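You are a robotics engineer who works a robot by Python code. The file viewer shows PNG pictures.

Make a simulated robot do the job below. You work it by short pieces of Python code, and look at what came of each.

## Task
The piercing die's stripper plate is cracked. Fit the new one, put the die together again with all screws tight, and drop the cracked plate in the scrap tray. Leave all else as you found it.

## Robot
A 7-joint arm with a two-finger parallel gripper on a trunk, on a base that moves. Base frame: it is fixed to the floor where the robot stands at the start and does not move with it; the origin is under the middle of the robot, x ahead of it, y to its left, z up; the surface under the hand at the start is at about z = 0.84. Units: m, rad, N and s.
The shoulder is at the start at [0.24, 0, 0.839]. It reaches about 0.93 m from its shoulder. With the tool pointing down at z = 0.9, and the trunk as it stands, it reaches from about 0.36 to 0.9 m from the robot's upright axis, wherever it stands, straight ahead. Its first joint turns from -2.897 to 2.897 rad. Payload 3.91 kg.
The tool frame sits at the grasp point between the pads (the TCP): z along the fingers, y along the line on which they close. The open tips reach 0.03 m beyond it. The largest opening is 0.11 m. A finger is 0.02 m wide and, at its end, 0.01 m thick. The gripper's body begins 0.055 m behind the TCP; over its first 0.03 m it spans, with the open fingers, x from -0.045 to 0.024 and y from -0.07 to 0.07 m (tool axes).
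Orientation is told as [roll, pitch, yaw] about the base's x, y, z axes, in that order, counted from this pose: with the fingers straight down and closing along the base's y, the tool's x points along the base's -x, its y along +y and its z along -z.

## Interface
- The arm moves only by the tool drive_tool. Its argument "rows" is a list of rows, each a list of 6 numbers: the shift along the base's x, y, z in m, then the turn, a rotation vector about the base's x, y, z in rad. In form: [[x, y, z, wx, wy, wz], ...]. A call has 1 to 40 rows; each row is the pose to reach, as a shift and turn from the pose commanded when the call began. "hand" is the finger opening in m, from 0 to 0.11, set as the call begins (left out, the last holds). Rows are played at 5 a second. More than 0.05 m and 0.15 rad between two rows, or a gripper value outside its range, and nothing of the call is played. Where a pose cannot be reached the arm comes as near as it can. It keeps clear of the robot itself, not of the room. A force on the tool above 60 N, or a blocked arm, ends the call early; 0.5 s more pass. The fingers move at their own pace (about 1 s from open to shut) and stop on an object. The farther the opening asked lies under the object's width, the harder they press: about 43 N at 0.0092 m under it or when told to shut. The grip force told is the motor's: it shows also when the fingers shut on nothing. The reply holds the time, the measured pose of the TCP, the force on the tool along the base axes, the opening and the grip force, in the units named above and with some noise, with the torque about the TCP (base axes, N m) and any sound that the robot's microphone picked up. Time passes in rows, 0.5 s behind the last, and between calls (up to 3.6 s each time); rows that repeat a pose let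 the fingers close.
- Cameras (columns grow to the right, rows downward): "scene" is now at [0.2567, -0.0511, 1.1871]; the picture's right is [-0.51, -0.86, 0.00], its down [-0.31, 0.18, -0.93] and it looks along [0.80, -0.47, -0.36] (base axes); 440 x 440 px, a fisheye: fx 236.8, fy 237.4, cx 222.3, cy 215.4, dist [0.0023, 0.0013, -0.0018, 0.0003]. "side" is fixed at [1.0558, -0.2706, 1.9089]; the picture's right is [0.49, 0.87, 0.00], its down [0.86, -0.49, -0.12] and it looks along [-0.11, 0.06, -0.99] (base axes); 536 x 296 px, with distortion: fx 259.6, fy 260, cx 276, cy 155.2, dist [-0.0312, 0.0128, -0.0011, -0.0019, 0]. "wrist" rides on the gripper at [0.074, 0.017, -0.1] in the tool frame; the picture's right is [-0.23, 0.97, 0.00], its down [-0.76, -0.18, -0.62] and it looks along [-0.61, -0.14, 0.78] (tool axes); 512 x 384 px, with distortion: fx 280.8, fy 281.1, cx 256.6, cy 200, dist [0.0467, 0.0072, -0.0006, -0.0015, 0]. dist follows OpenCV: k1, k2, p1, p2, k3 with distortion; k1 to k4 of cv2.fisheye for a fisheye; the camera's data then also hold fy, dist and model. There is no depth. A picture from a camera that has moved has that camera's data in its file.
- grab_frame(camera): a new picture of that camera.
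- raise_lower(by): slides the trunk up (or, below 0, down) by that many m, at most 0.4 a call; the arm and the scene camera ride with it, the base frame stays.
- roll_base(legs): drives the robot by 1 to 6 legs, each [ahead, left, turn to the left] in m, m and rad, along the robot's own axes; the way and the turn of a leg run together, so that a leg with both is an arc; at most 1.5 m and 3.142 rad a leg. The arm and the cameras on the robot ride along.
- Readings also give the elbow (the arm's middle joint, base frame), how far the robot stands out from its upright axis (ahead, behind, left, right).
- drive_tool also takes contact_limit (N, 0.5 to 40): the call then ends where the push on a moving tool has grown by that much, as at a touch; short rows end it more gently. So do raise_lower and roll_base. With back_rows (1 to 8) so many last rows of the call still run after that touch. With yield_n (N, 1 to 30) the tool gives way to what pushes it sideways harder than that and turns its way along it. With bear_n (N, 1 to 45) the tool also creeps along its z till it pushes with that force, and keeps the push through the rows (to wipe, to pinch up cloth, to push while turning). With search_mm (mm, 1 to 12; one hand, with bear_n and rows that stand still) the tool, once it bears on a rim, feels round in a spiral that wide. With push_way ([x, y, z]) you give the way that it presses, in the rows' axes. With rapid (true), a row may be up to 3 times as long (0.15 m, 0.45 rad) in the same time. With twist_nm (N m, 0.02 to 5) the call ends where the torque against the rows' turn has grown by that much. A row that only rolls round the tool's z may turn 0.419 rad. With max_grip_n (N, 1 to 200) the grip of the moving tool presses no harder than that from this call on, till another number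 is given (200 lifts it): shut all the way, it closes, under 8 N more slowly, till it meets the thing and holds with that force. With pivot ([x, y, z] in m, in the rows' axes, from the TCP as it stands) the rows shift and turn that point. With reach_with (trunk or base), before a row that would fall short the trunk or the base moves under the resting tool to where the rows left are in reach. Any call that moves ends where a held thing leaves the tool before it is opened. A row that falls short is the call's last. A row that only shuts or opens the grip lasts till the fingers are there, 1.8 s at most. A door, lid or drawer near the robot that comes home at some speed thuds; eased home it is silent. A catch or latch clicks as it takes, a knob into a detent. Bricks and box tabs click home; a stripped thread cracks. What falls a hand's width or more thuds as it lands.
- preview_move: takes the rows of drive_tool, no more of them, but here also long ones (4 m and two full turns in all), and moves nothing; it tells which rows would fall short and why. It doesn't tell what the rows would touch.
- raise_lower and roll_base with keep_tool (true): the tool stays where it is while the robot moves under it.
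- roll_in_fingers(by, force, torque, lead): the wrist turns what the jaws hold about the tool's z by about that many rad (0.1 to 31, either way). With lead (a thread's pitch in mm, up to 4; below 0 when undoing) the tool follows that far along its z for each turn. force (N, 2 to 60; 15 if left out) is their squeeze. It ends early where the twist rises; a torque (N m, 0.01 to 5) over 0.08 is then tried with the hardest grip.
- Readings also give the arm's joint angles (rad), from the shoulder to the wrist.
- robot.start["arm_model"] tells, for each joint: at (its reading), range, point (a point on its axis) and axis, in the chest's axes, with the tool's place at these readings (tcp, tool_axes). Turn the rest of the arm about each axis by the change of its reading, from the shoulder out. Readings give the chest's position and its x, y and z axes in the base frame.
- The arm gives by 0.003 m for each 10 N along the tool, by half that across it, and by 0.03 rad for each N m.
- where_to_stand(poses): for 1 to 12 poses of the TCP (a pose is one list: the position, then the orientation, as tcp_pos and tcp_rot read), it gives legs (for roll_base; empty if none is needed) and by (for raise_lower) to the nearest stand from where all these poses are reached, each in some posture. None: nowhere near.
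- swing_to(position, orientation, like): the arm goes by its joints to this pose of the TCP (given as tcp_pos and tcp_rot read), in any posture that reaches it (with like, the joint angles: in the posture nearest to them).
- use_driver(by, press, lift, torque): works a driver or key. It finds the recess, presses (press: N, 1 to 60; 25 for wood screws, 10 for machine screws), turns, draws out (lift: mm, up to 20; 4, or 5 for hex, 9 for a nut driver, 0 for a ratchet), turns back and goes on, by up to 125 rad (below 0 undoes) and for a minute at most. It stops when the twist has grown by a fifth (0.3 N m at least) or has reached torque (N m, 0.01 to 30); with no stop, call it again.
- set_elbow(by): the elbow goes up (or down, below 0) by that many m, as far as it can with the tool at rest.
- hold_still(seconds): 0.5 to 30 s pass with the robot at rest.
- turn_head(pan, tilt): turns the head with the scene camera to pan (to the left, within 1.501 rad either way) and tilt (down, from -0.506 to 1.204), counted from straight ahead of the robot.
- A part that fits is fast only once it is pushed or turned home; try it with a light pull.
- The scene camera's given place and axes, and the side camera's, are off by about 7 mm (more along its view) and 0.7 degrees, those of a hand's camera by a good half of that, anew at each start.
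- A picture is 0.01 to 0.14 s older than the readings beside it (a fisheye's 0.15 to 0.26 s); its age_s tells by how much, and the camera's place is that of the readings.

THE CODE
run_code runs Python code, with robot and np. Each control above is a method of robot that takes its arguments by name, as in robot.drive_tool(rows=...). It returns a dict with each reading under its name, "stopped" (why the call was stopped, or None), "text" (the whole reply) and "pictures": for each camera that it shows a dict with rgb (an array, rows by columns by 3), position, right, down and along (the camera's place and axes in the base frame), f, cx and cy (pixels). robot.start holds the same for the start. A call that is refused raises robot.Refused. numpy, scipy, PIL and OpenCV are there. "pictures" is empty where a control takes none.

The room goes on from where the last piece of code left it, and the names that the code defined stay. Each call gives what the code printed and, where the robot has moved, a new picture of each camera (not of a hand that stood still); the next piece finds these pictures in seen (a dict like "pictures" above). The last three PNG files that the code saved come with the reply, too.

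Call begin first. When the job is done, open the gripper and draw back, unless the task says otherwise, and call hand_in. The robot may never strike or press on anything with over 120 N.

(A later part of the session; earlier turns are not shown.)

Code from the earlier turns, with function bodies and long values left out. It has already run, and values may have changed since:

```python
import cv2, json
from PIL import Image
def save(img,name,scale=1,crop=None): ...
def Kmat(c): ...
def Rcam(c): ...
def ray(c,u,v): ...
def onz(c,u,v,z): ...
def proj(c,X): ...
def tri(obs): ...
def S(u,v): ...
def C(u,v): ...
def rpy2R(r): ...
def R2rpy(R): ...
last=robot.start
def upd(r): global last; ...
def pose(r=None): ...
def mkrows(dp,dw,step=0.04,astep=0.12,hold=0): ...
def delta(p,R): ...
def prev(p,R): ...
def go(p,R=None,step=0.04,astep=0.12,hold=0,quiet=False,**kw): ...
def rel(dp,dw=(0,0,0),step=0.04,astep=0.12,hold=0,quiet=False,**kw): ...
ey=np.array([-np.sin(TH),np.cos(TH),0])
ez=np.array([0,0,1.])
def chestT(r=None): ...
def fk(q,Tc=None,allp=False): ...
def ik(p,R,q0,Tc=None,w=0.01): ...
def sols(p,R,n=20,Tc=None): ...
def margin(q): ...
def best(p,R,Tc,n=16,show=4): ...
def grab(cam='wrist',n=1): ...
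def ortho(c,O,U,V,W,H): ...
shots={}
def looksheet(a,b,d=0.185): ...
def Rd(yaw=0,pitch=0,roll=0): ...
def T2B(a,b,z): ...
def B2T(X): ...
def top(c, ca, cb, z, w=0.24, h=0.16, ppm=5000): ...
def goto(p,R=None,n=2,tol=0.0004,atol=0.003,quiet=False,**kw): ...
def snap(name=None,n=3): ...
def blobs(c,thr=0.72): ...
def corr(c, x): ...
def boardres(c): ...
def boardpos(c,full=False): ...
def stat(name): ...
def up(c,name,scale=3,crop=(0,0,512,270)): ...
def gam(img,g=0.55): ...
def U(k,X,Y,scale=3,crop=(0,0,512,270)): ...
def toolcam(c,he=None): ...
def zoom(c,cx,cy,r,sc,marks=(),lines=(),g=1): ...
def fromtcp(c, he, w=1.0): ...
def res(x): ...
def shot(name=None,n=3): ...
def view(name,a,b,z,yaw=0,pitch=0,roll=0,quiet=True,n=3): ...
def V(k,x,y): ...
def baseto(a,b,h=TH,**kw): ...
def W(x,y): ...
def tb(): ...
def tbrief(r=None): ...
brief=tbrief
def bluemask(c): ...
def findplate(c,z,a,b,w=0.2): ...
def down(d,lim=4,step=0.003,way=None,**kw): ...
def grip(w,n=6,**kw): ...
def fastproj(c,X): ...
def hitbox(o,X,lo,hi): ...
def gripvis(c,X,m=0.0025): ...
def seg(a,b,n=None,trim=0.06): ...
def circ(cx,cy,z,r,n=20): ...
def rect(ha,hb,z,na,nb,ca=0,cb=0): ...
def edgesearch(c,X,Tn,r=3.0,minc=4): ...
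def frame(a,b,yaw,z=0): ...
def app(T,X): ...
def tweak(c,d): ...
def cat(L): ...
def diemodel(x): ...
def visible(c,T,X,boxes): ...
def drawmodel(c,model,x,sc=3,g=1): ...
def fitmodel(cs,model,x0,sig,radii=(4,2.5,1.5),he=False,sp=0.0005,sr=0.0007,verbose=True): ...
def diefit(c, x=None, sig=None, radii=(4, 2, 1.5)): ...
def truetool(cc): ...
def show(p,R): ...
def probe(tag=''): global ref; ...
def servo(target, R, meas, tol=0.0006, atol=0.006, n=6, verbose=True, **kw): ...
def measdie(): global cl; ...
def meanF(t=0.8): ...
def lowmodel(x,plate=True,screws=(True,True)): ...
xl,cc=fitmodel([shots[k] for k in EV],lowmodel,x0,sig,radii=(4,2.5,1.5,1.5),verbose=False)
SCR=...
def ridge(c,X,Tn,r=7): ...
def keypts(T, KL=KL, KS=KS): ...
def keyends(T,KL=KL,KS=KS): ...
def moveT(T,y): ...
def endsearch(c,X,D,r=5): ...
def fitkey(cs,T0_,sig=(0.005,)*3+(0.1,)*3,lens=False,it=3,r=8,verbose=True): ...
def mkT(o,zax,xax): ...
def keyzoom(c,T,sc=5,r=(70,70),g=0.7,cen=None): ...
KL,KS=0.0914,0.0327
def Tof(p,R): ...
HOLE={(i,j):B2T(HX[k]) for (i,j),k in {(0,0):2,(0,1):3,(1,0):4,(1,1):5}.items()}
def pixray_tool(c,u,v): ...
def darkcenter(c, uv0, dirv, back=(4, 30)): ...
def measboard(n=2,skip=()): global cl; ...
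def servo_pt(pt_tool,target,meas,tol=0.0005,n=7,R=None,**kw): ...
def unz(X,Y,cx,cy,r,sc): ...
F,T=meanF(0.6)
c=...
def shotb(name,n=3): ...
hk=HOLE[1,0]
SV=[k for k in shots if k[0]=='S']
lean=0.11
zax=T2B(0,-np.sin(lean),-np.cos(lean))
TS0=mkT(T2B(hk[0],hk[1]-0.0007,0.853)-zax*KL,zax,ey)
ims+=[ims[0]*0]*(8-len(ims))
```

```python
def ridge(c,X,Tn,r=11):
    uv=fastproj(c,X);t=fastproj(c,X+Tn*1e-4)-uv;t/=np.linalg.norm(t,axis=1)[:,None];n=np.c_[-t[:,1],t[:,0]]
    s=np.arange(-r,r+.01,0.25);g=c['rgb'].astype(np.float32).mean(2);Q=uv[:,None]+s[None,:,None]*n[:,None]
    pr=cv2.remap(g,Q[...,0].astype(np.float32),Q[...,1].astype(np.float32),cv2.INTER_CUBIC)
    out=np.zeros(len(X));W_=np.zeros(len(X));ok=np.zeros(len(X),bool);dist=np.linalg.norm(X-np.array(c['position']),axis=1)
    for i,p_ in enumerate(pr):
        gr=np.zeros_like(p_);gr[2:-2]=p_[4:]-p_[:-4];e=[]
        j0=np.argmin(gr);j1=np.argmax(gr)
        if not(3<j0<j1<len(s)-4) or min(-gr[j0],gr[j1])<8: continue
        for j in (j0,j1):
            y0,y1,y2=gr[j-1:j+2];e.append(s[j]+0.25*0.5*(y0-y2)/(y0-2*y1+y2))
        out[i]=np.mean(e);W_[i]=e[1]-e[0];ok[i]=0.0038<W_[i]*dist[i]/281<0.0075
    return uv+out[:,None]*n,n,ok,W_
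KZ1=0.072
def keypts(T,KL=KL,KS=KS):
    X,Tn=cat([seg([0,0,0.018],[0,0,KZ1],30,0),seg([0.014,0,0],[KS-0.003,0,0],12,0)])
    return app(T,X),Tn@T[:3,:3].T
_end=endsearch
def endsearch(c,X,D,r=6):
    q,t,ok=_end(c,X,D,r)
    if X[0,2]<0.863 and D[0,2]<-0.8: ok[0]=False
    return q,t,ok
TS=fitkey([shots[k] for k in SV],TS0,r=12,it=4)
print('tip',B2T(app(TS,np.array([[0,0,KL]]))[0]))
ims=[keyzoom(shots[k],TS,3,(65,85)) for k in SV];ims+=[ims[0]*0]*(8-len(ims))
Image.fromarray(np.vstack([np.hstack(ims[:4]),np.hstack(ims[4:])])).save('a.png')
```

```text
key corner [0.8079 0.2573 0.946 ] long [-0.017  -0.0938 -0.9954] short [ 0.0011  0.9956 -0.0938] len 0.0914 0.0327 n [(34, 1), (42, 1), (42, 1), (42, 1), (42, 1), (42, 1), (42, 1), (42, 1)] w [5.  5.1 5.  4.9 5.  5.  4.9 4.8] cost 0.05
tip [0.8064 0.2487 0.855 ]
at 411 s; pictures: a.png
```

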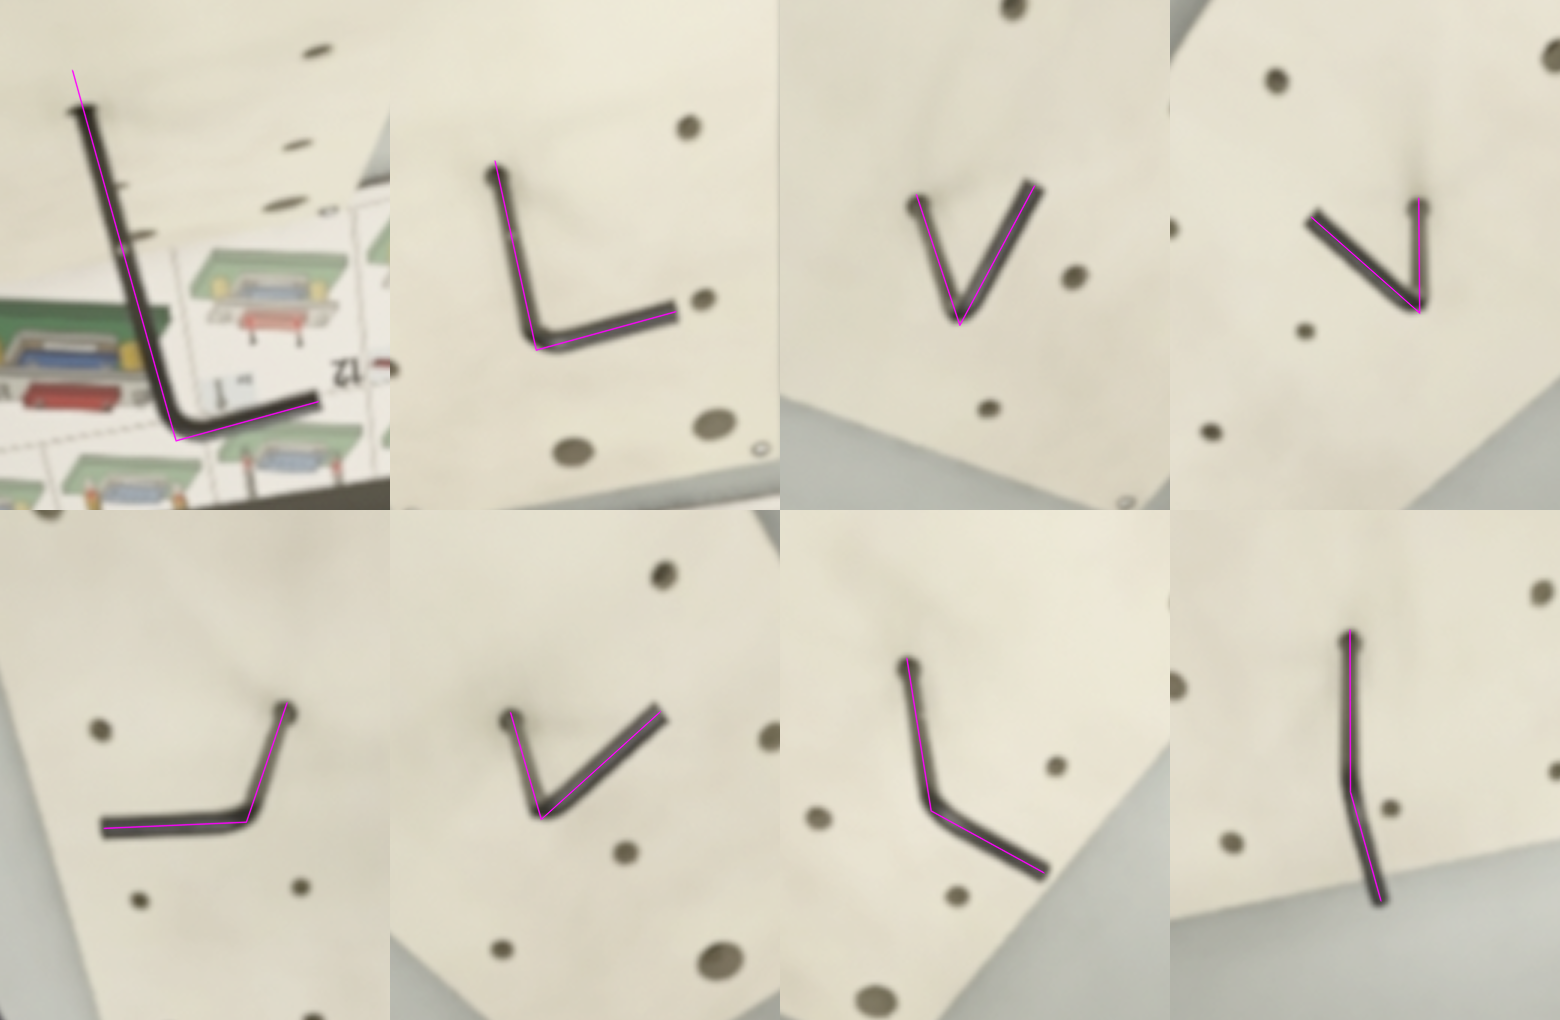

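```python
KH2=np.eye(4);KH2[:3,:3]=np.diag([-1.,-1,1]);KH2[:3,3]=[0.004,0,0.003]
Tg=TS@np.linalg.inv(KH2);pg,Rg=Tg[:3,3],Tg[:3,:3];print(show(pg,Rg))
print(prev(pg,Rg))
go(pg-Rg[:,2]*0.05,Rg,hand=0.035,hold=2)
go(pg-Rg[:,2]*0.0,Rg,step=0.005,hold=2,contact_limit=3)
servo(pg,Rg,lambda:measboard(2,skip=(4,)),tol=0.0006,atol=0.007,n=5)
print(last['joint angles'],cl['nfit'])
Image.fromarray(keyzoom(cl,TS,4,(100,130),cen=(256,130))[::-1,::-1].copy()).save('a.png')
```

```text
[0.808  0.2616 0.9486 0.0169 0.094  1.5697]
every row is in reach
t 411.9 abz [0.8074 0.2671 0.9969] rpy [0.018 0.097 1.573] F [ 0.7  0.2 -0.8] T [-0.03  0.    0.01] w 0.0352 g 0.1 stop None
    mean force: [0.27, 0.19, -0.12]
t 414.5 abz [0.81   0.2619 0.9483] rpy [0.018 0.097 1.573] F [ 0.2 -0.5 -0.1] T [0.01 0.   0.01] w 0.0352 g 0.1 stop None
    mean force: [0.11, -0.18, -0.3]
   servo err mm [-1.94 -0.15  0.28] mrad [ 3.2 -2.1 -2.2]
   servo err mm [-0.93 -0.39  0.53] mrad [ 2.9 -1.9 -2.3]
   servo err mm [ 0.26  0.34 -0.55] mrad [ 3.  -1.9 -2.4]
[-1.396, 1.691, 1.695, 1.314, -1.813, -1.51, -1.475] 9
at 416 s; pictures: scene, wrist, side, a.png
```

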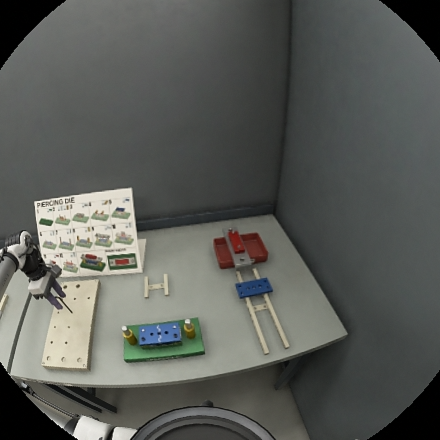

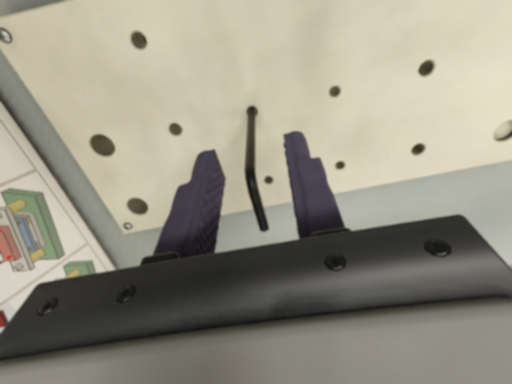

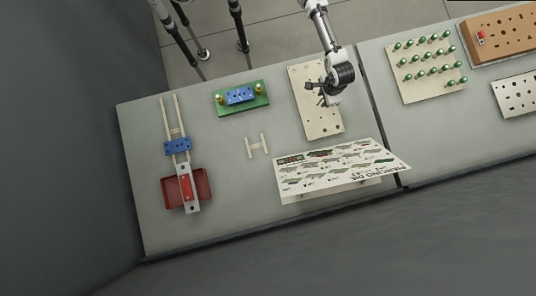

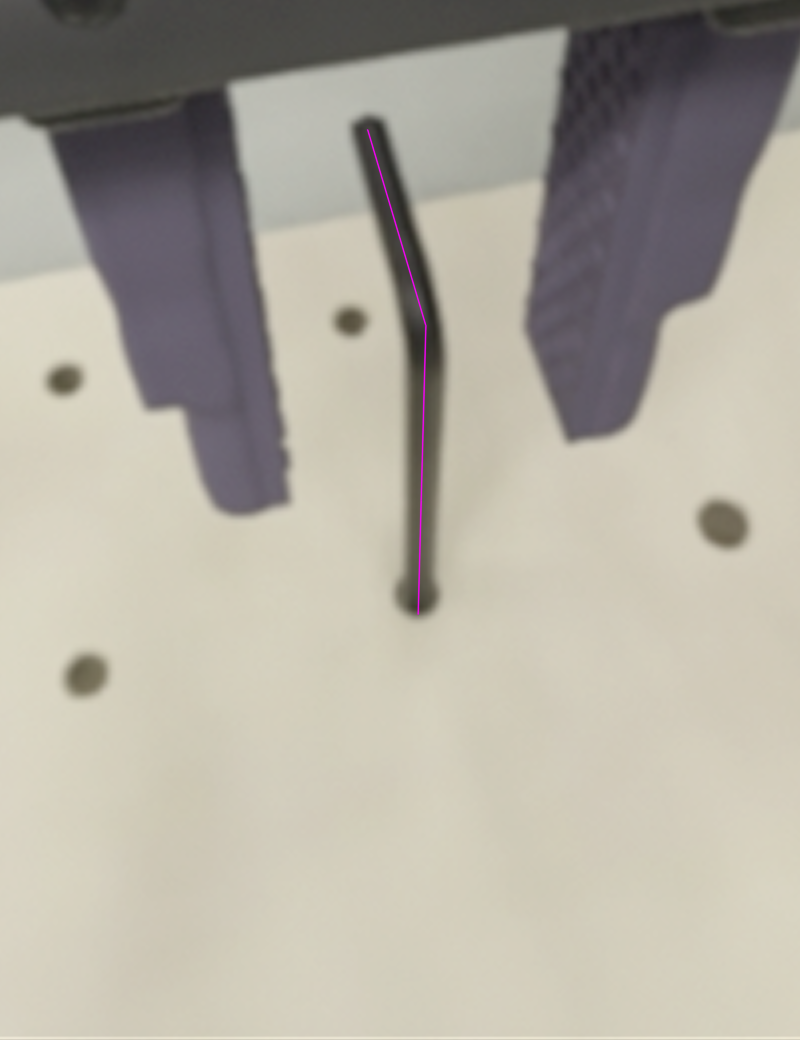

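```python
Tpre=Tof(*truetool(cl))
grip(0.012,3);grip(0.0,6)
measboard(3,skip=(4,));shots['k2g']=cl
Tg2=Tof(*truetool(cl));KH2=np.linalg.inv(Tg2)@TS;print(KH2)
im0=keyzoom(cl,TS,5,(70,90),cen=(256,160))[::-1,::-1].copy()
rel(-Rg[:,2]*0.014,step=0.002,contact_limit=6)
rel([0,0,0.03],step=0.01,hold=3)
c=shot('k2h',4);im1=keyzoom(c,Tof(*truetool(c))@KH2,5,(70,90),cen=(256,160))[::-1,::-1].copy()
Image.fromarray(np.hstack([im0,im1])).save('a.png')
```

```text
t 417.9 abz [0.8079 0.2615 0.9494] rpy [0.019 0.093 1.568] F [-0.4 -0.8  0.6] T [ 0.   -0.02  0.03] w 0.0123 g 0.1 stop None
    mean force: [-0.12, -0.05, 0.04]
t 419.7 abz [0.8079 0.2615 0.9494] rpy [0.019 0.093 1.568] F [-0.3 -0.2 -0.8] T [ 0.    0.03 -0.03] w 0.0044 g 42.9 stop None
    mean force: [-0.19, 0.0, 0.1]
[[-1.     -0.0017  0.0009  0.0035]
 [ 0.0017 -1.     -0.0025 -0.0001]
 [ 0.0009 -0.0025  1.      0.0034]
 [ 0.      0.      0.      1.    ]]
t 421.4 abz [0.807  0.2609 0.9632] rpy [0.018 0.094 1.567] F [-0.2  0.6 -0.6] T [-0.03 -0.01 -0.01] w 0.0044 g 43.1 stop None
t 422.7 abz [0.8075 0.2626 0.9938] rpy [0.017 0.093 1.569] F [ 0.3  0.3 -0.8] T [ 0.01 -0.02 -0.01] w 0.0044 g 42.9 stop None
    mean force: [0.2, -0.05, 0.09]
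at 423 s; pictures: scene, wrist, side, a.png
```

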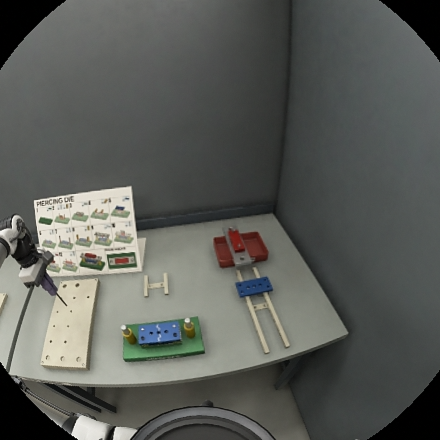

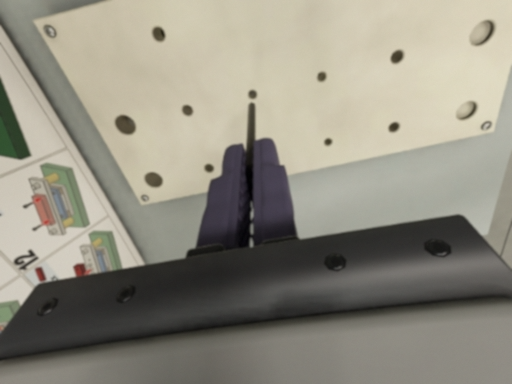

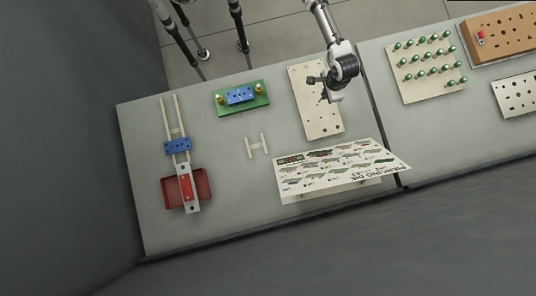

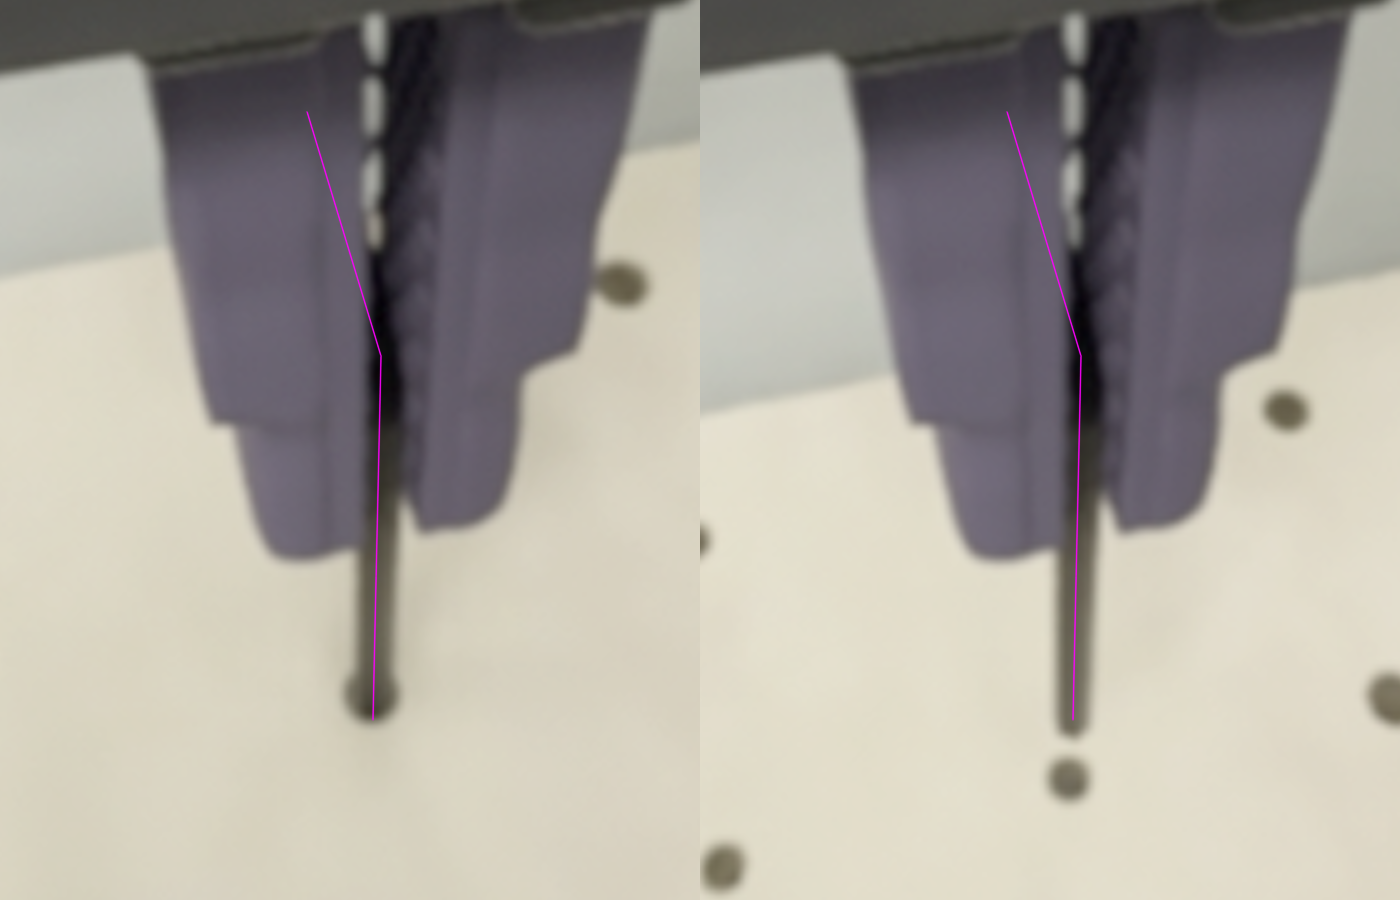

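```python
ktip=app(KH2,np.array([[0,0,KL]]))[0];print(ktip)
state=dict(plate=True,screws=(True,True))
def lowm(x): return lowmodel(x,**state)
def measlow(n=2,radii=(3.5,2,1.5)):
    global cl
    c=shot(n=n)
    xx,cc=fitmodel([c],lowm,xl,[0]*len(xl),radii=radii,sp=0.0015,sr=0.001,verbose=False)
    cl=cc[0];return truetool(cl)
Rs=Rd(-np.pi/2)
go(T2B(0.78,0.22,1.09),Rd(1.2),quiet=True)
go(T2B(0.72,0.10,1.10),Rd(-0.2),quiet=True)
go(T2B(*SCR['L'])+[0,0,0.09]-Rs@ktip,Rs,quiet=True)
go(T2B(*SCR['L'])+[0,0,0.012]-Rs@ktip,Rs,step=0.015,hold=3)
servo_pt(ktip,T2B(*SCR['L'])+[0,0,0.010],measlow,tol=0.0006)
print(last['text'])
Image.fromarray(drawmodel(cl,lowm,xl,5)[150:1350,600:2000]).save('a.png')
```

```text
[ 0.0036 -0.0004  0.0948]
t 431.5 abz [ 0.6814 -0.0115  1.0125] rpy [ 0.003 -0.004 -1.575] F [ 0.3 -0.1 -0.4] T [0.06 0.04 0.01] w 0.0044 g 42.8 stop None
    mean force: [-0.12, 0.19, -0.27]
   point err mm [-2.11  0.96 -3.27]
   point err mm [-0.55 -0.29  0.18]
   point err mm [0.63 0.54 0.44]
   point err mm [ 0.41 -0.5   0.36]
   point err mm [0.62 0.5  0.28]
   point err mm [-0.98 -0.2   0.47]
   point err mm [0.21 0.59 0.6 ]
   point err mm [ 0.   -0.46 -0.49]
time_s: 437.8
tcp_pos: [0.6547, -0.1781, 1.0099]
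tcp_rot: [0.003, -0.004, -1.824]
contact_force: [0.5, 0.6, 0.7]
mean force: [0.29, -0.08, -0.45]
torque: [0.03, 0.01, -0.01]
width: 0.0044
grip_force: 43.0
joint angles: [-1.55, 1.688, 1.379, 2.325, -1.787, -1.621, 0.777]
elbow: [0.4443, 0.1156, 1.1877]
joints allow a turn about the tool's z of: [2.269, -2.443]
trunk travel left (down, up): [-0.655, 0.028]
robot x, y, heading: [0.0819, -0.1587, -0.256]
stands out: [0.615, 0.34, 0.427, 0.34]
chest position: [0.2171, -0.1918, 1.1375]
chest axes: [[0.9676, -0.2523, 0.0], [0.2523, 0.9676, 0.0], [0.0, 0.0, 1.0]]
head pan, tilt: [-0.201, 0.602]
at 438 s; pictures: scene, wrist, side, a.png
```

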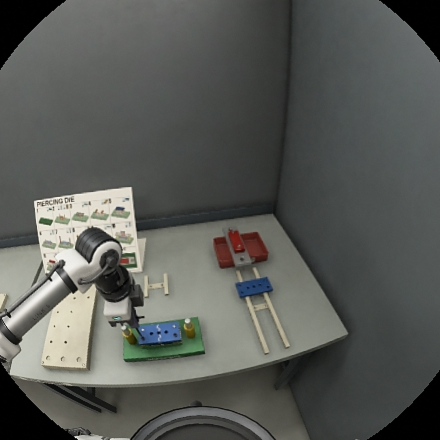

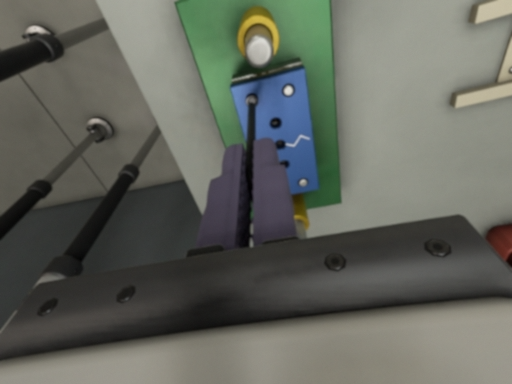

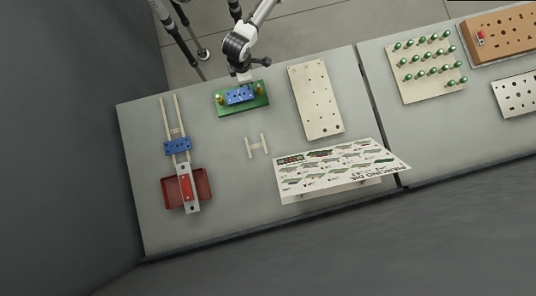

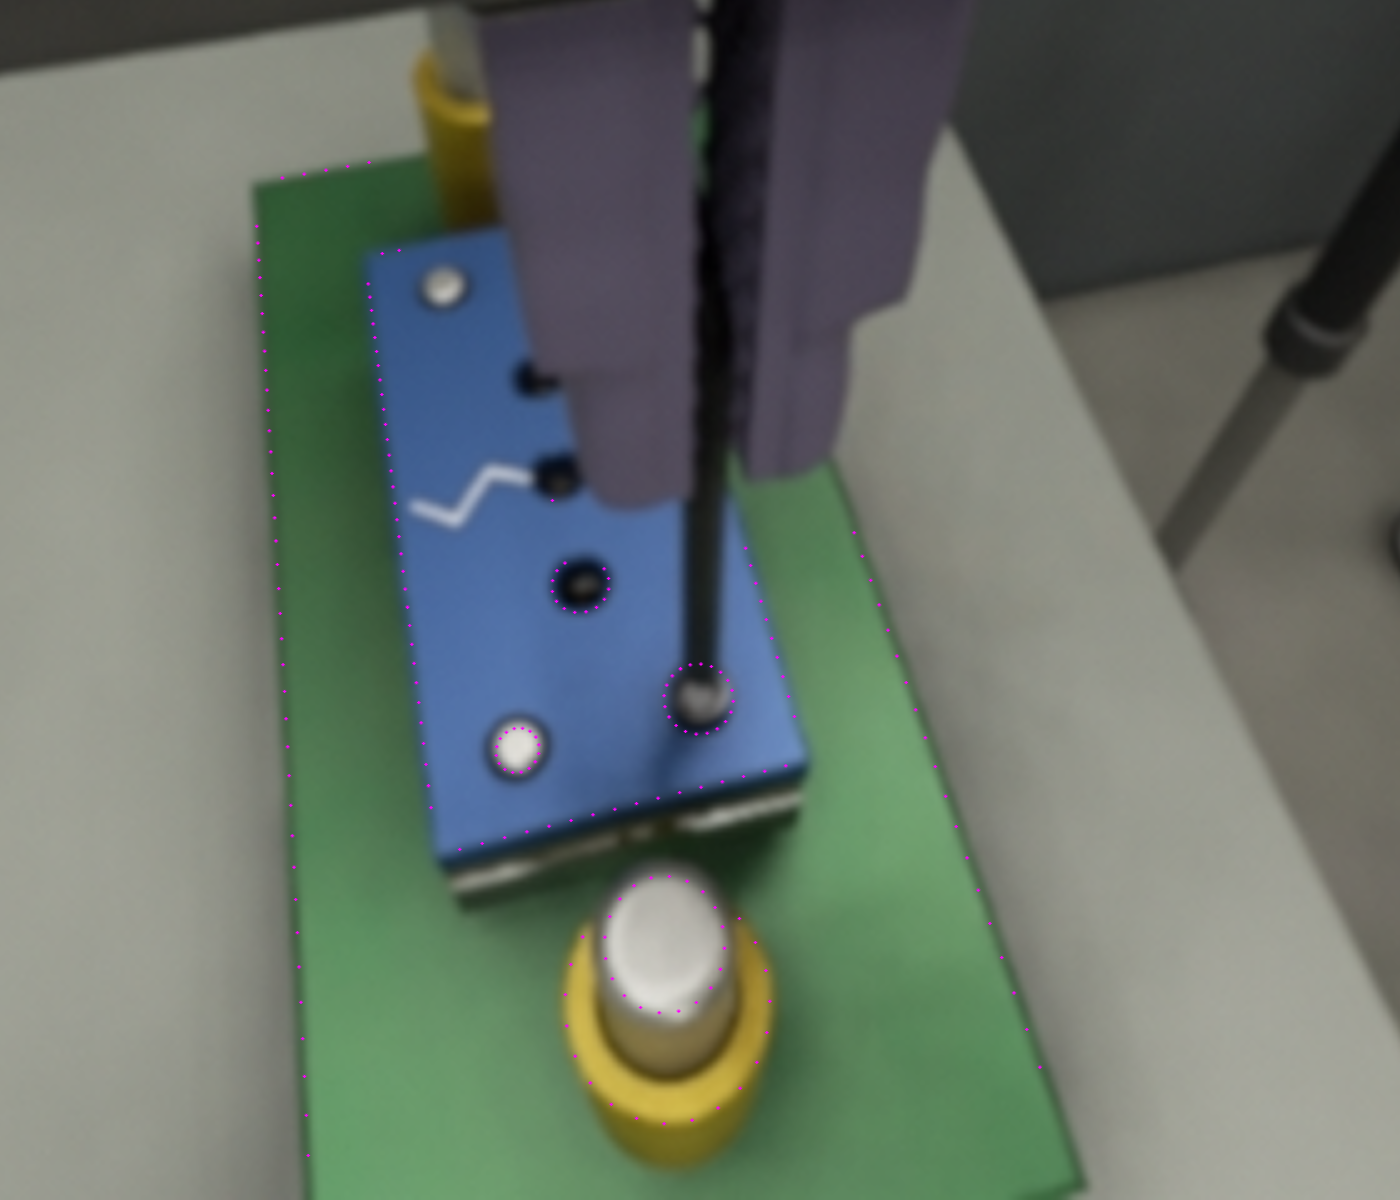

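```python
servo_pt(ktip,T2B(*SCR['L'])+[0,0,0.006],measlow,tol=0.0007,n=4)
shots['preL']=cl
upd(robot.use_driver(by=-2.0,press=10,lift=5));print(last['text']);brief()
p,R=measlow(3);print('tip vs screw',np.round((B2T(p+R@ktip)-SCR['L'])*1000,2),show(p,R),show(*pose()))
Image.fromarray(drawmodel(cl,lowm,xl,5)[150:1350,600:2000]).save('a.png')
```

```text
point err mm [-0.   -0.47 -4.48]
   point err mm [-0.06 -0.46 -0.4 ]
time_s: 457.4
tcp_pos: [0.6562, -0.176, 0.9965]
tcp_rot: [0.015, -0.052, -1.134]
contact_force: [-0.2, -1.8, -1.3]
torque: [-0.08, -0.06, -0.18]
width: 0.0045
grip_force: 43.2
joint angles: [-1.585, 1.656, 1.405, 2.349, -1.74, -1.576, 0.103]
elbow: [0.4337, 0.1233, 1.1736]
trunk travel left (down, up): [-0.653, 0.029]
robot x, y, heading: [0.0819, -0.1587, -0.256]
stands out: [0.615, 0.34, 0.429, 0.34]
chest position: [0.2178, -0.1932, 1.1384]
chest axes: [[0.9677, -0.2523, 0.0], [0.2523, 0.9677, 0.0002], [-0.0001, -0.0002, 1.0]]
head pan, tilt: [-0.201, 0.602]
turned: -0.07
stopped: the grip bears no more twist
t 457.4 abz [ 0.6794 -0.0073  0.9965] rpy [ 0.015 -0.052 -0.883] F [ 0.3 -1.8 -1.3] T [-0.06 -0.08 -0.18] w 0.0045 g 43.2 stop the grip bears no more twist
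tip vs screw [ 1.21 -1.39 -3.45] [ 0.6781 -0.008   0.9974  0.0133 -0.052  -0.8832] [ 0.6794 -0.0073  0.9965  0.015  -0.052  -0.8827]
at 457 s; pictures: scene, wrist, side, a.png
```

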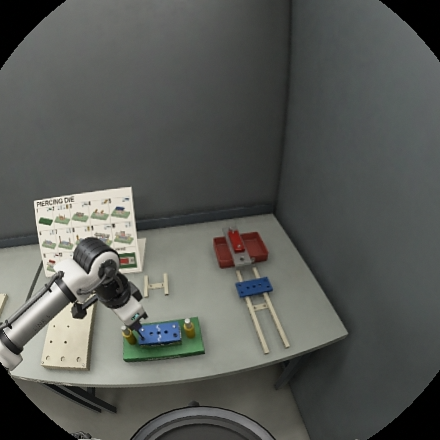

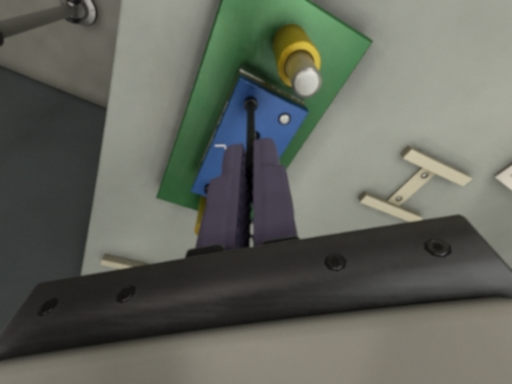

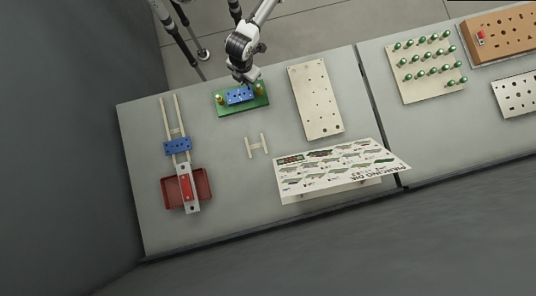

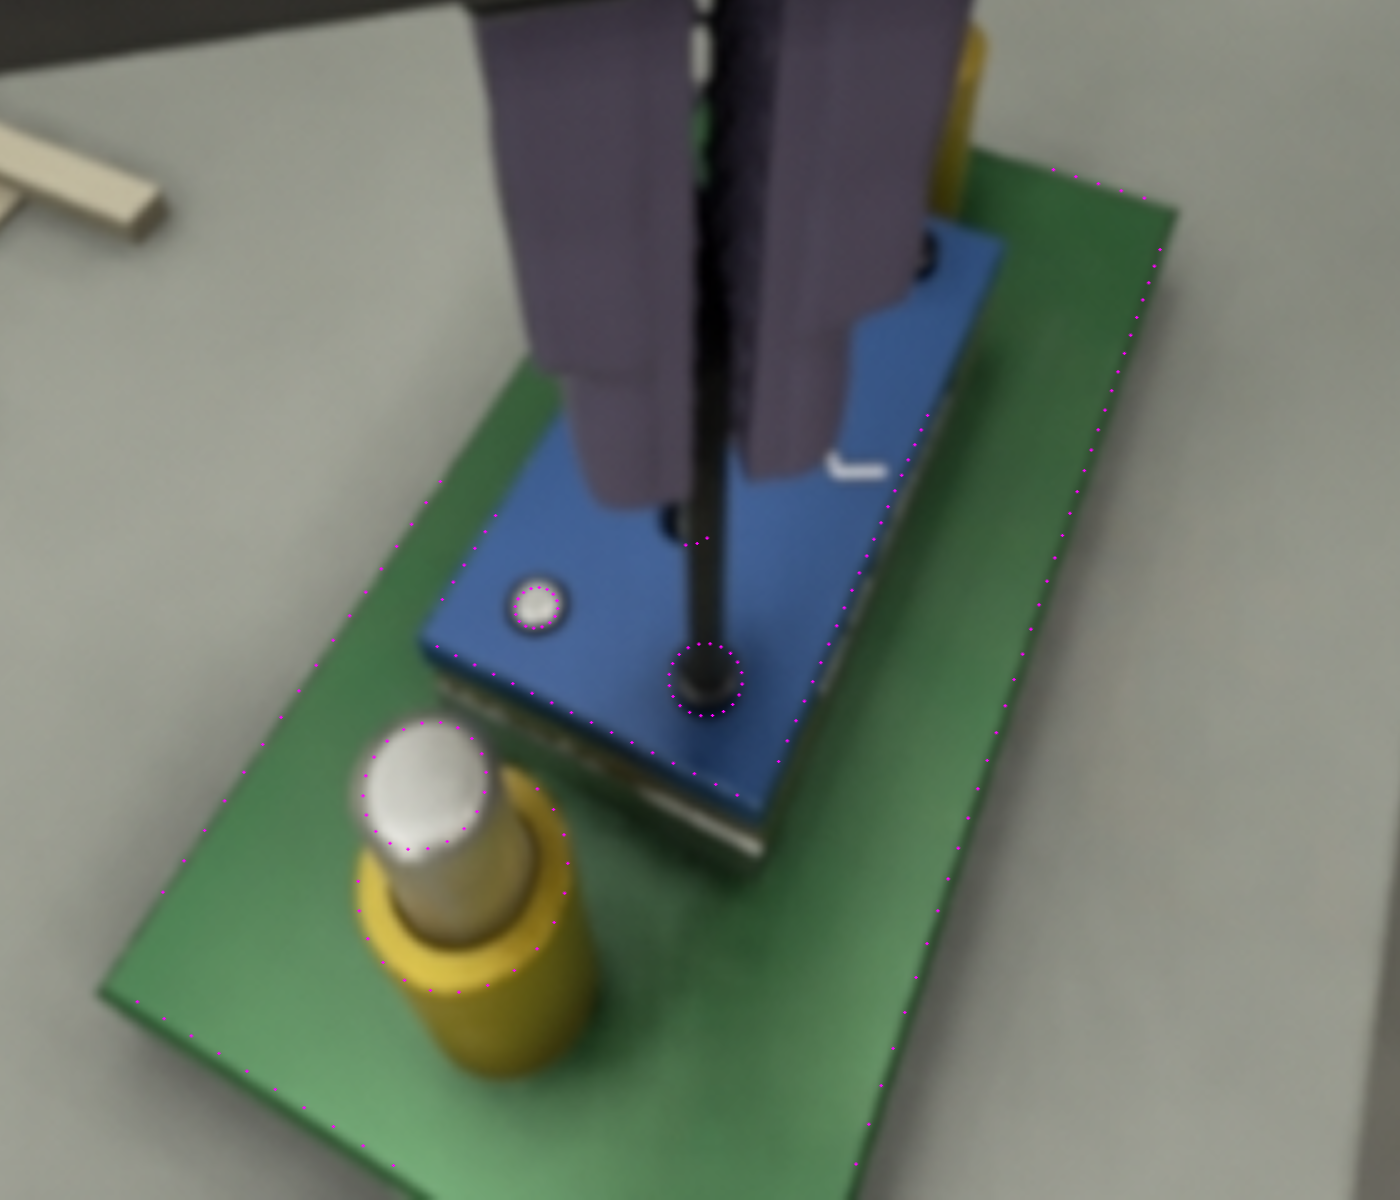

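```python
def turn(dw,tipw,n=None,hold=2,dp=(0,0,0),**kw):
    p,R=pose();dw=np.array(dw,float);n=n or max(1,int(np.ceil(np.linalg.norm(dw)/0.03)))
    rows=[list(map(float,np.r_[np.array(dp)*i/n,dw*i/n])) for i in range(1,n+1)];rows+=[rows[-1]]*hold
    return upd(robot.drive_tool(rows=rows,pivot=list(map(float,tipw)),**kw))
p,R=truetool(cl);sc=T2B(*SCR['L']);tipw=np.r_[sc[:2],(p+R@ktip)[2]]-p;tipT=R.T@tipw;print('tip in tool',tipT)
gripc=np.array([0.0035,-0.0001,0.017]);kax=(tipT-gripc)/np.linalg.norm(tipT-gripc);kw_=R@kax;print('key axis',B2T(kw_))
turn(np.cross(kw_,-ez),tipw,n=3);brief();meanF(0.6)
def axtorque():
    p,R=pose();F=np.array(last.get('mean force',last['contact_force']));T=np.array(last['torque'])
    return (T-np.cross(R@tipT,F))[2]
def st(tag=''):
    s_=show(*pose());print(tag,'abz',np.round(s_[:3],4),'rpy',np.round(s_[3:],3),'F',np.round(B2T(last.get('mean force',last['contact_force'])),1),'T',np.round(B2T(last['torque']),2),'Tz %.2f'%axtorque(),'w',last['width'],'g',last['grip_force'],last['stopped'] or '')
rel([0,0,-0.002],hold=3,quiet=True);st('press')
for i in range(6):
    turn([0,0,0.02],pose()[1]@tipT,n=1,hold=3);st(i)
    if abs(axtorque())>0.9 or last['width']>0.0065 or last['stopped']: break
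c=shot(n=3);Image.fromarray(zoom(c,256,150,(70,90),6,g=0.6)[::-1,::-1].copy()).save('a.png')
```

```text
tip in tool [ 0.0055 -0.0004  0.0947]
key axis [ 0.0241 -0.015  -0.9996]
t 458.5 abz [ 0.6812 -0.0088  0.9967] rpy [ 0.    -0.028 -0.883] F [ 0.2 -2.4 -0.6] T [-0.09  0.06 -0.15] w 0.0045 g 42.9 stop None
    mean force: [-1.79, -1.24, -0.59]
   abz [ 0.6813 -0.0087  0.9967] mean F [-1.44 -1.86 -0.39] T [-0.11  0.07 -0.11] w 0.0045
press abz [ 0.6812 -0.0085  0.9967] rpy [-0.    -0.03  -0.884] F [-1.2 -2.9  2.5] T [-0.18  0.07 -0.1 ] Tz -0.11 w 0.0045 g 42.7 
0 abz [ 0.681  -0.0091  0.9967] rpy [ 0.007 -0.024 -0.866] F [-0.7 -1.9  2.4] T [-0.08  0.01 -0.2 ] Tz -0.21 w 0.0045 g 43.6 
1 abz [ 0.6809 -0.0088  0.9967] rpy [ 0.006 -0.028 -0.85 ] F [-1.  -2.4  2.5] T [-0.1   0.03 -0.26] Tz -0.27 w 0.0045 g 43.0 
2 abz [ 0.6816 -0.0089  0.9967] rpy [-0.001 -0.022 -0.832] F [-2.7 -2.6  2.2] T [-0.05 -0.05 -0.34] Tz -0.35 w 0.0045 g 42.9 
3 abz [ 0.681  -0.009   0.9967] rpy [ 0.005 -0.025 -0.805] F [-1.6 -1.7  5.1] T [-0.    0.01 -0.31] Tz -0.32 w 0.0047 g 42.4 
4 abz [ 0.681  -0.0088  0.9967] rpy [ 0.004 -0.026 -0.791] F [-1.2 -2.4  2.7] T [-0.08  0.01 -0.31] Tz -0.32 w 0.0047 g 42.6 
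5 abz [ 0.681  -0.0089  0.9967] rpy [ 0.006 -0.023 -0.771] F [-0.9 -1.8  3.1] T [ 0.02 -0.07 -0.32] Tz -0.33 w 0.0046 g 42.8
at 465 s; pictures: scene, wrist, side, a.png
```

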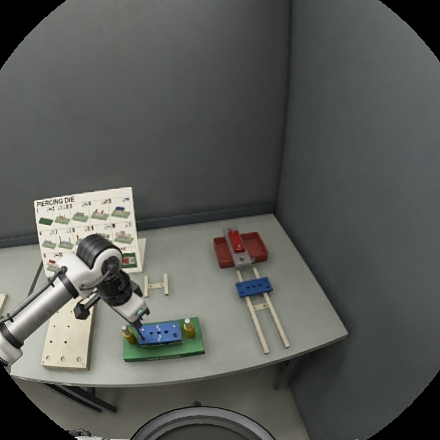

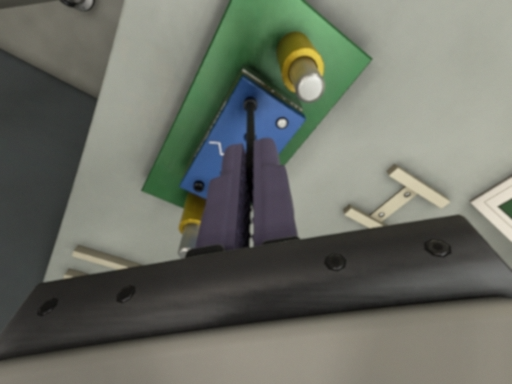

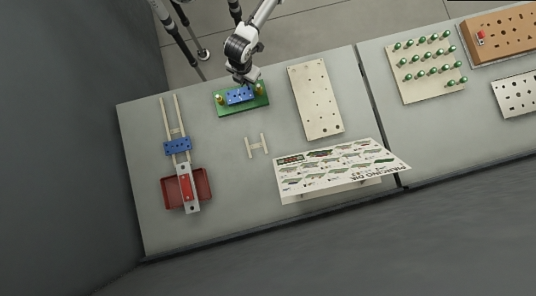

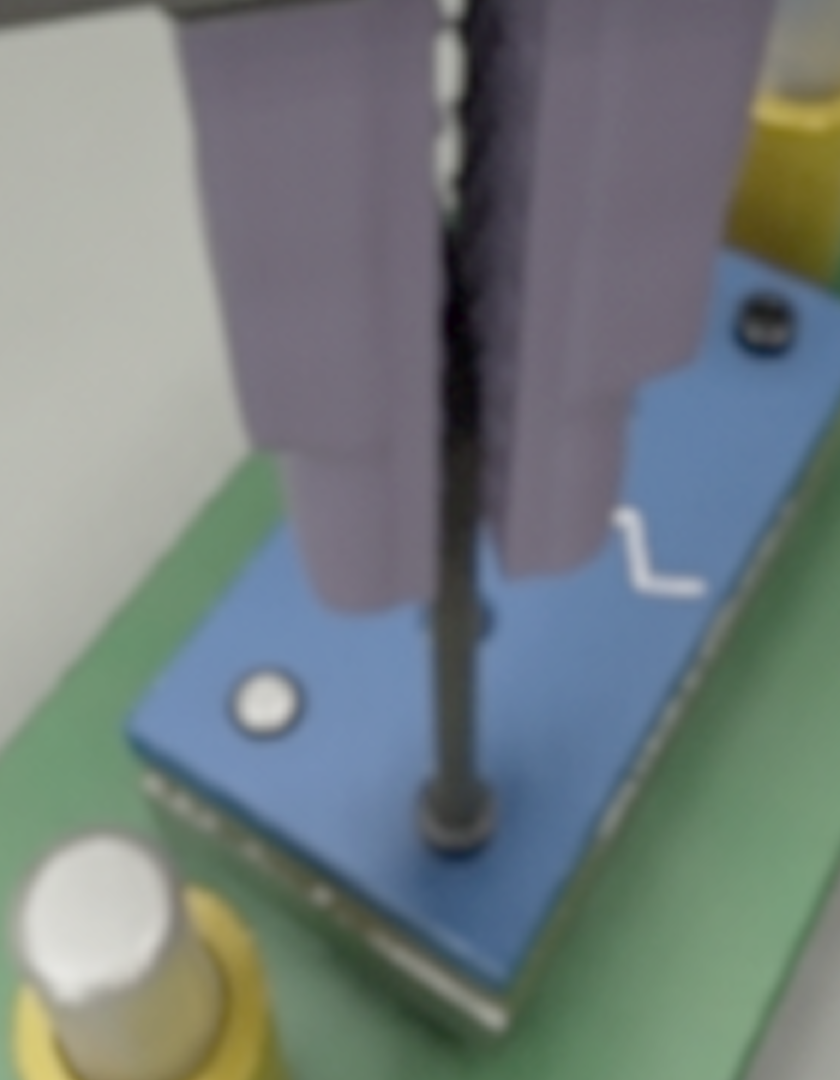

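```python
for i in range(14):
    turn([0,0,0.03 if i<6 else 0.06],pose()[1]@tipT,n=1 if i<6 else 2,hold=3);st(i)
    if abs(axtorque())>0.9 or last['width']>0.0060 or last['stopped']: break
c=shot(n=3);Image.fromarray(zoom(c,256,150,(70,90),6,g=0.6)[::-1,::-1].copy()).save('a.png')
```

```text
0 abz [ 0.6809 -0.0092  0.9967] rpy [ 0.01  -0.025 -0.743] F [-0.3 -1.   5.5] T [ 0.05 -0.07 -0.43] Tz -0.43 w 0.0047 g 42.7 
1 abz [ 0.6814 -0.0087  0.9967] rpy [ 0.008 -0.026 -0.713] F [-1.2 -2.5  4.8] T [ 0.04 -0.02 -0.5 ] Tz -0.51 w 0.0048 g 43.3 
2 abz [ 0.6816 -0.0089  0.9966] rpy [ 0.009 -0.02  -0.681] F [-0.1 -0.7  2.1] T [ 0.06 -0.12 -0.49] Tz -0.49 w 0.0048 g 42.9 
3 abz [ 0.6817 -0.0088  0.9963] rpy [ 0.005 -0.025 -0.653] F [-0.2 -1.5  5.1] T [ 0.1  -0.08 -0.52] Tz -0.52 w 0.005 g 43.3 
4 abz [ 0.6814 -0.0091  0.9963] rpy [ 0.013 -0.028 -0.624] F [ 1.6 -1.3  2.9] T [ 0.17 -0.12 -0.47] Tz -0.47 w 0.0051 g 43.4 
5 abz [ 0.6818 -0.0087  0.9963] rpy [ 0.008 -0.025 -0.594] F [-0.1 -2.5  5.3] T [ 0.12 -0.14 -0.56] Tz -0.57 w 0.0057 g 42.7 
6 abz [ 0.6814 -0.0086  0.9962] rpy [ 0.01  -0.026 -0.541] F [ 1.4 -2.9  4.9] T [ 0.13 -0.18 -0.57] Tz -0.57 w 0.0058 g 42.9 
7 abz [ 0.6818 -0.0085  0.9961] rpy [ 0.007 -0.023 -0.473] F [-0.7 -2.   5.2] T [ 0.13 -0.17 -0.55] Tz -0.56 w 0.0062 g 42.8
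at 473 s; pictures: scene, wrist, side, a.png
```

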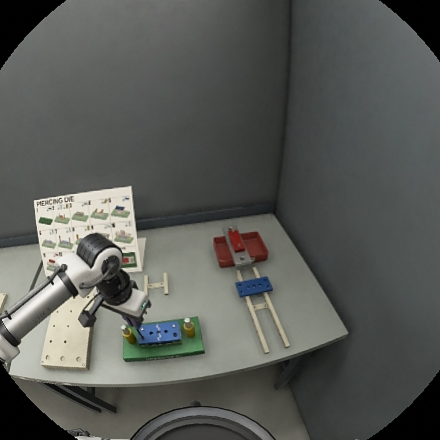

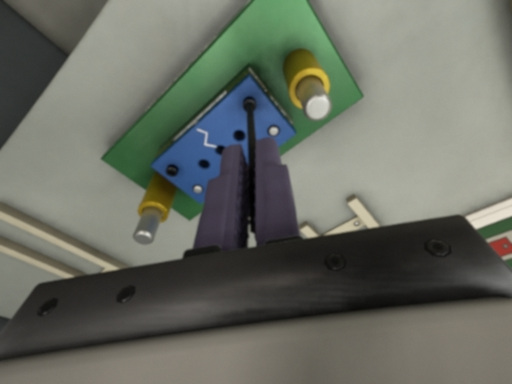

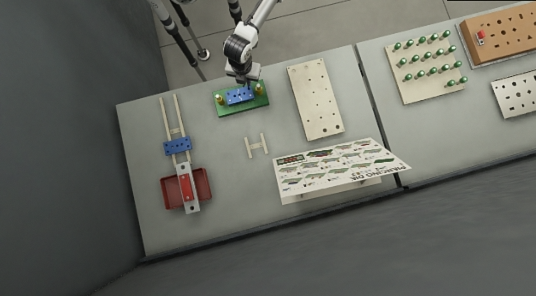

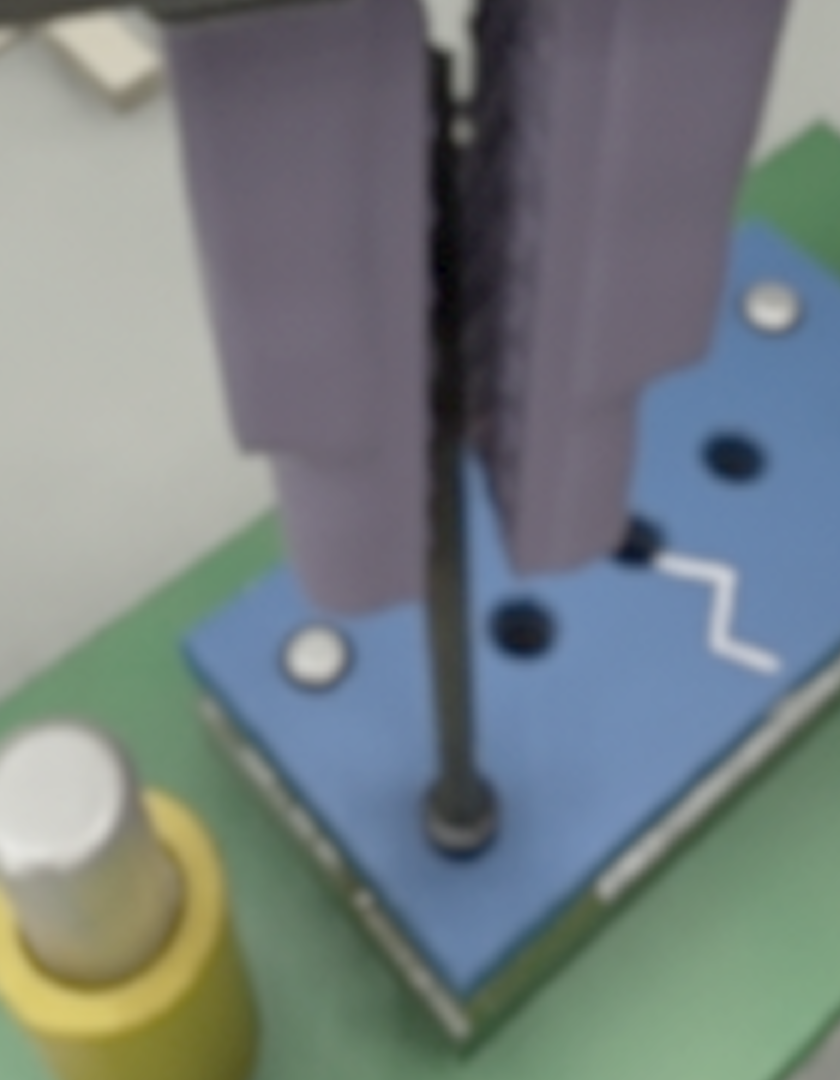

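```python
for i in range(12):
    turn([0,0,-0.05],pose()[1]@tipT,n=2,hold=2);st(i)
    if axtorque()>-0.03 and last['width']<0.0049: break
    if axtorque()>0.12: break
c=shot(n=3);im0=zoom(c,256,150,(70,90),5,g=0.6)[::-1,::-1].copy()
rel([0,0,0.008],step=0.001,contact_limit=12,quiet=True);st('out')
rel([0,0,0.02],step=0.005,hold=3,quiet=True,contact_limit=8);st('up')
p,R=measlow(3);print(show(p,R),show(*pose()));im1=zoom(cl,256,150,(70,90),5,g=0.6)[::-1,::-1].copy()
Image.fromarray(np.hstack([im0,im1])).save('a.png')
```

```text
0 abz [ 0.6817 -0.0083  0.9961] rpy [ 0.013 -0.019 -0.522] F [-0.6  0.3  5.4] T [ 0.21 -0.08 -0.49] Tz -0.49 w 0.0056 g 42.8 
1 abz [ 0.6808 -0.0068  0.9968] rpy [ 0.006 -0.021 -0.57 ] F [-0.4 -0.6  5.1] T [ 0.12  0.01 -0.41] Tz -0.41 w 0.0047 g 43.0 
2 abz [ 0.6804 -0.0074  0.9968] rpy [ 0.007 -0.021 -0.613] F [ 0.2 -1.1  5.8] T [-0.02  0.04 -0.23] Tz -0.23 w 0.0048 g 43.2 
3 abz [ 0.6803 -0.0087  0.996 ] rpy [ 0.004 -0.02  -0.653] F [-1.  -0.2  2.4] T [-0.08  0.08 -0.03] Tz -0.03 w 0.0046 g 43.0 
4 abz [ 0.6815 -0.0075  0.997 ] rpy [-0.005 -0.023 -0.701] F [-1.4 -1.8  5.9] T [-0.12  0.12  0.  ] Tz -0.01 w 0.0046 g 42.9 
out abz [ 0.6831 -0.008   1.0021] rpy [ 0.005 -0.022 -0.705] F [0.5 0.3 0.2] T [-0.01 -0.01  0.  ] Tz 0.00 w 0.0046 g 42.8 
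up abz [ 0.6809 -0.0069  1.0238] rpy [ 0.005 -0.022 -0.705] F [ 0.  0. -0.] T [0.01 0.   0.  ] Tz 0.00 w 0.0046 g 43.0 
[ 0.6807 -0.0072  1.0234  0.0046 -0.0208 -0.7048] [ 0.6809 -0.0069  1.0238  0.005  -0.022  -0.7047]
at 481 s; pictures: scene, wrist, side, a.png
```

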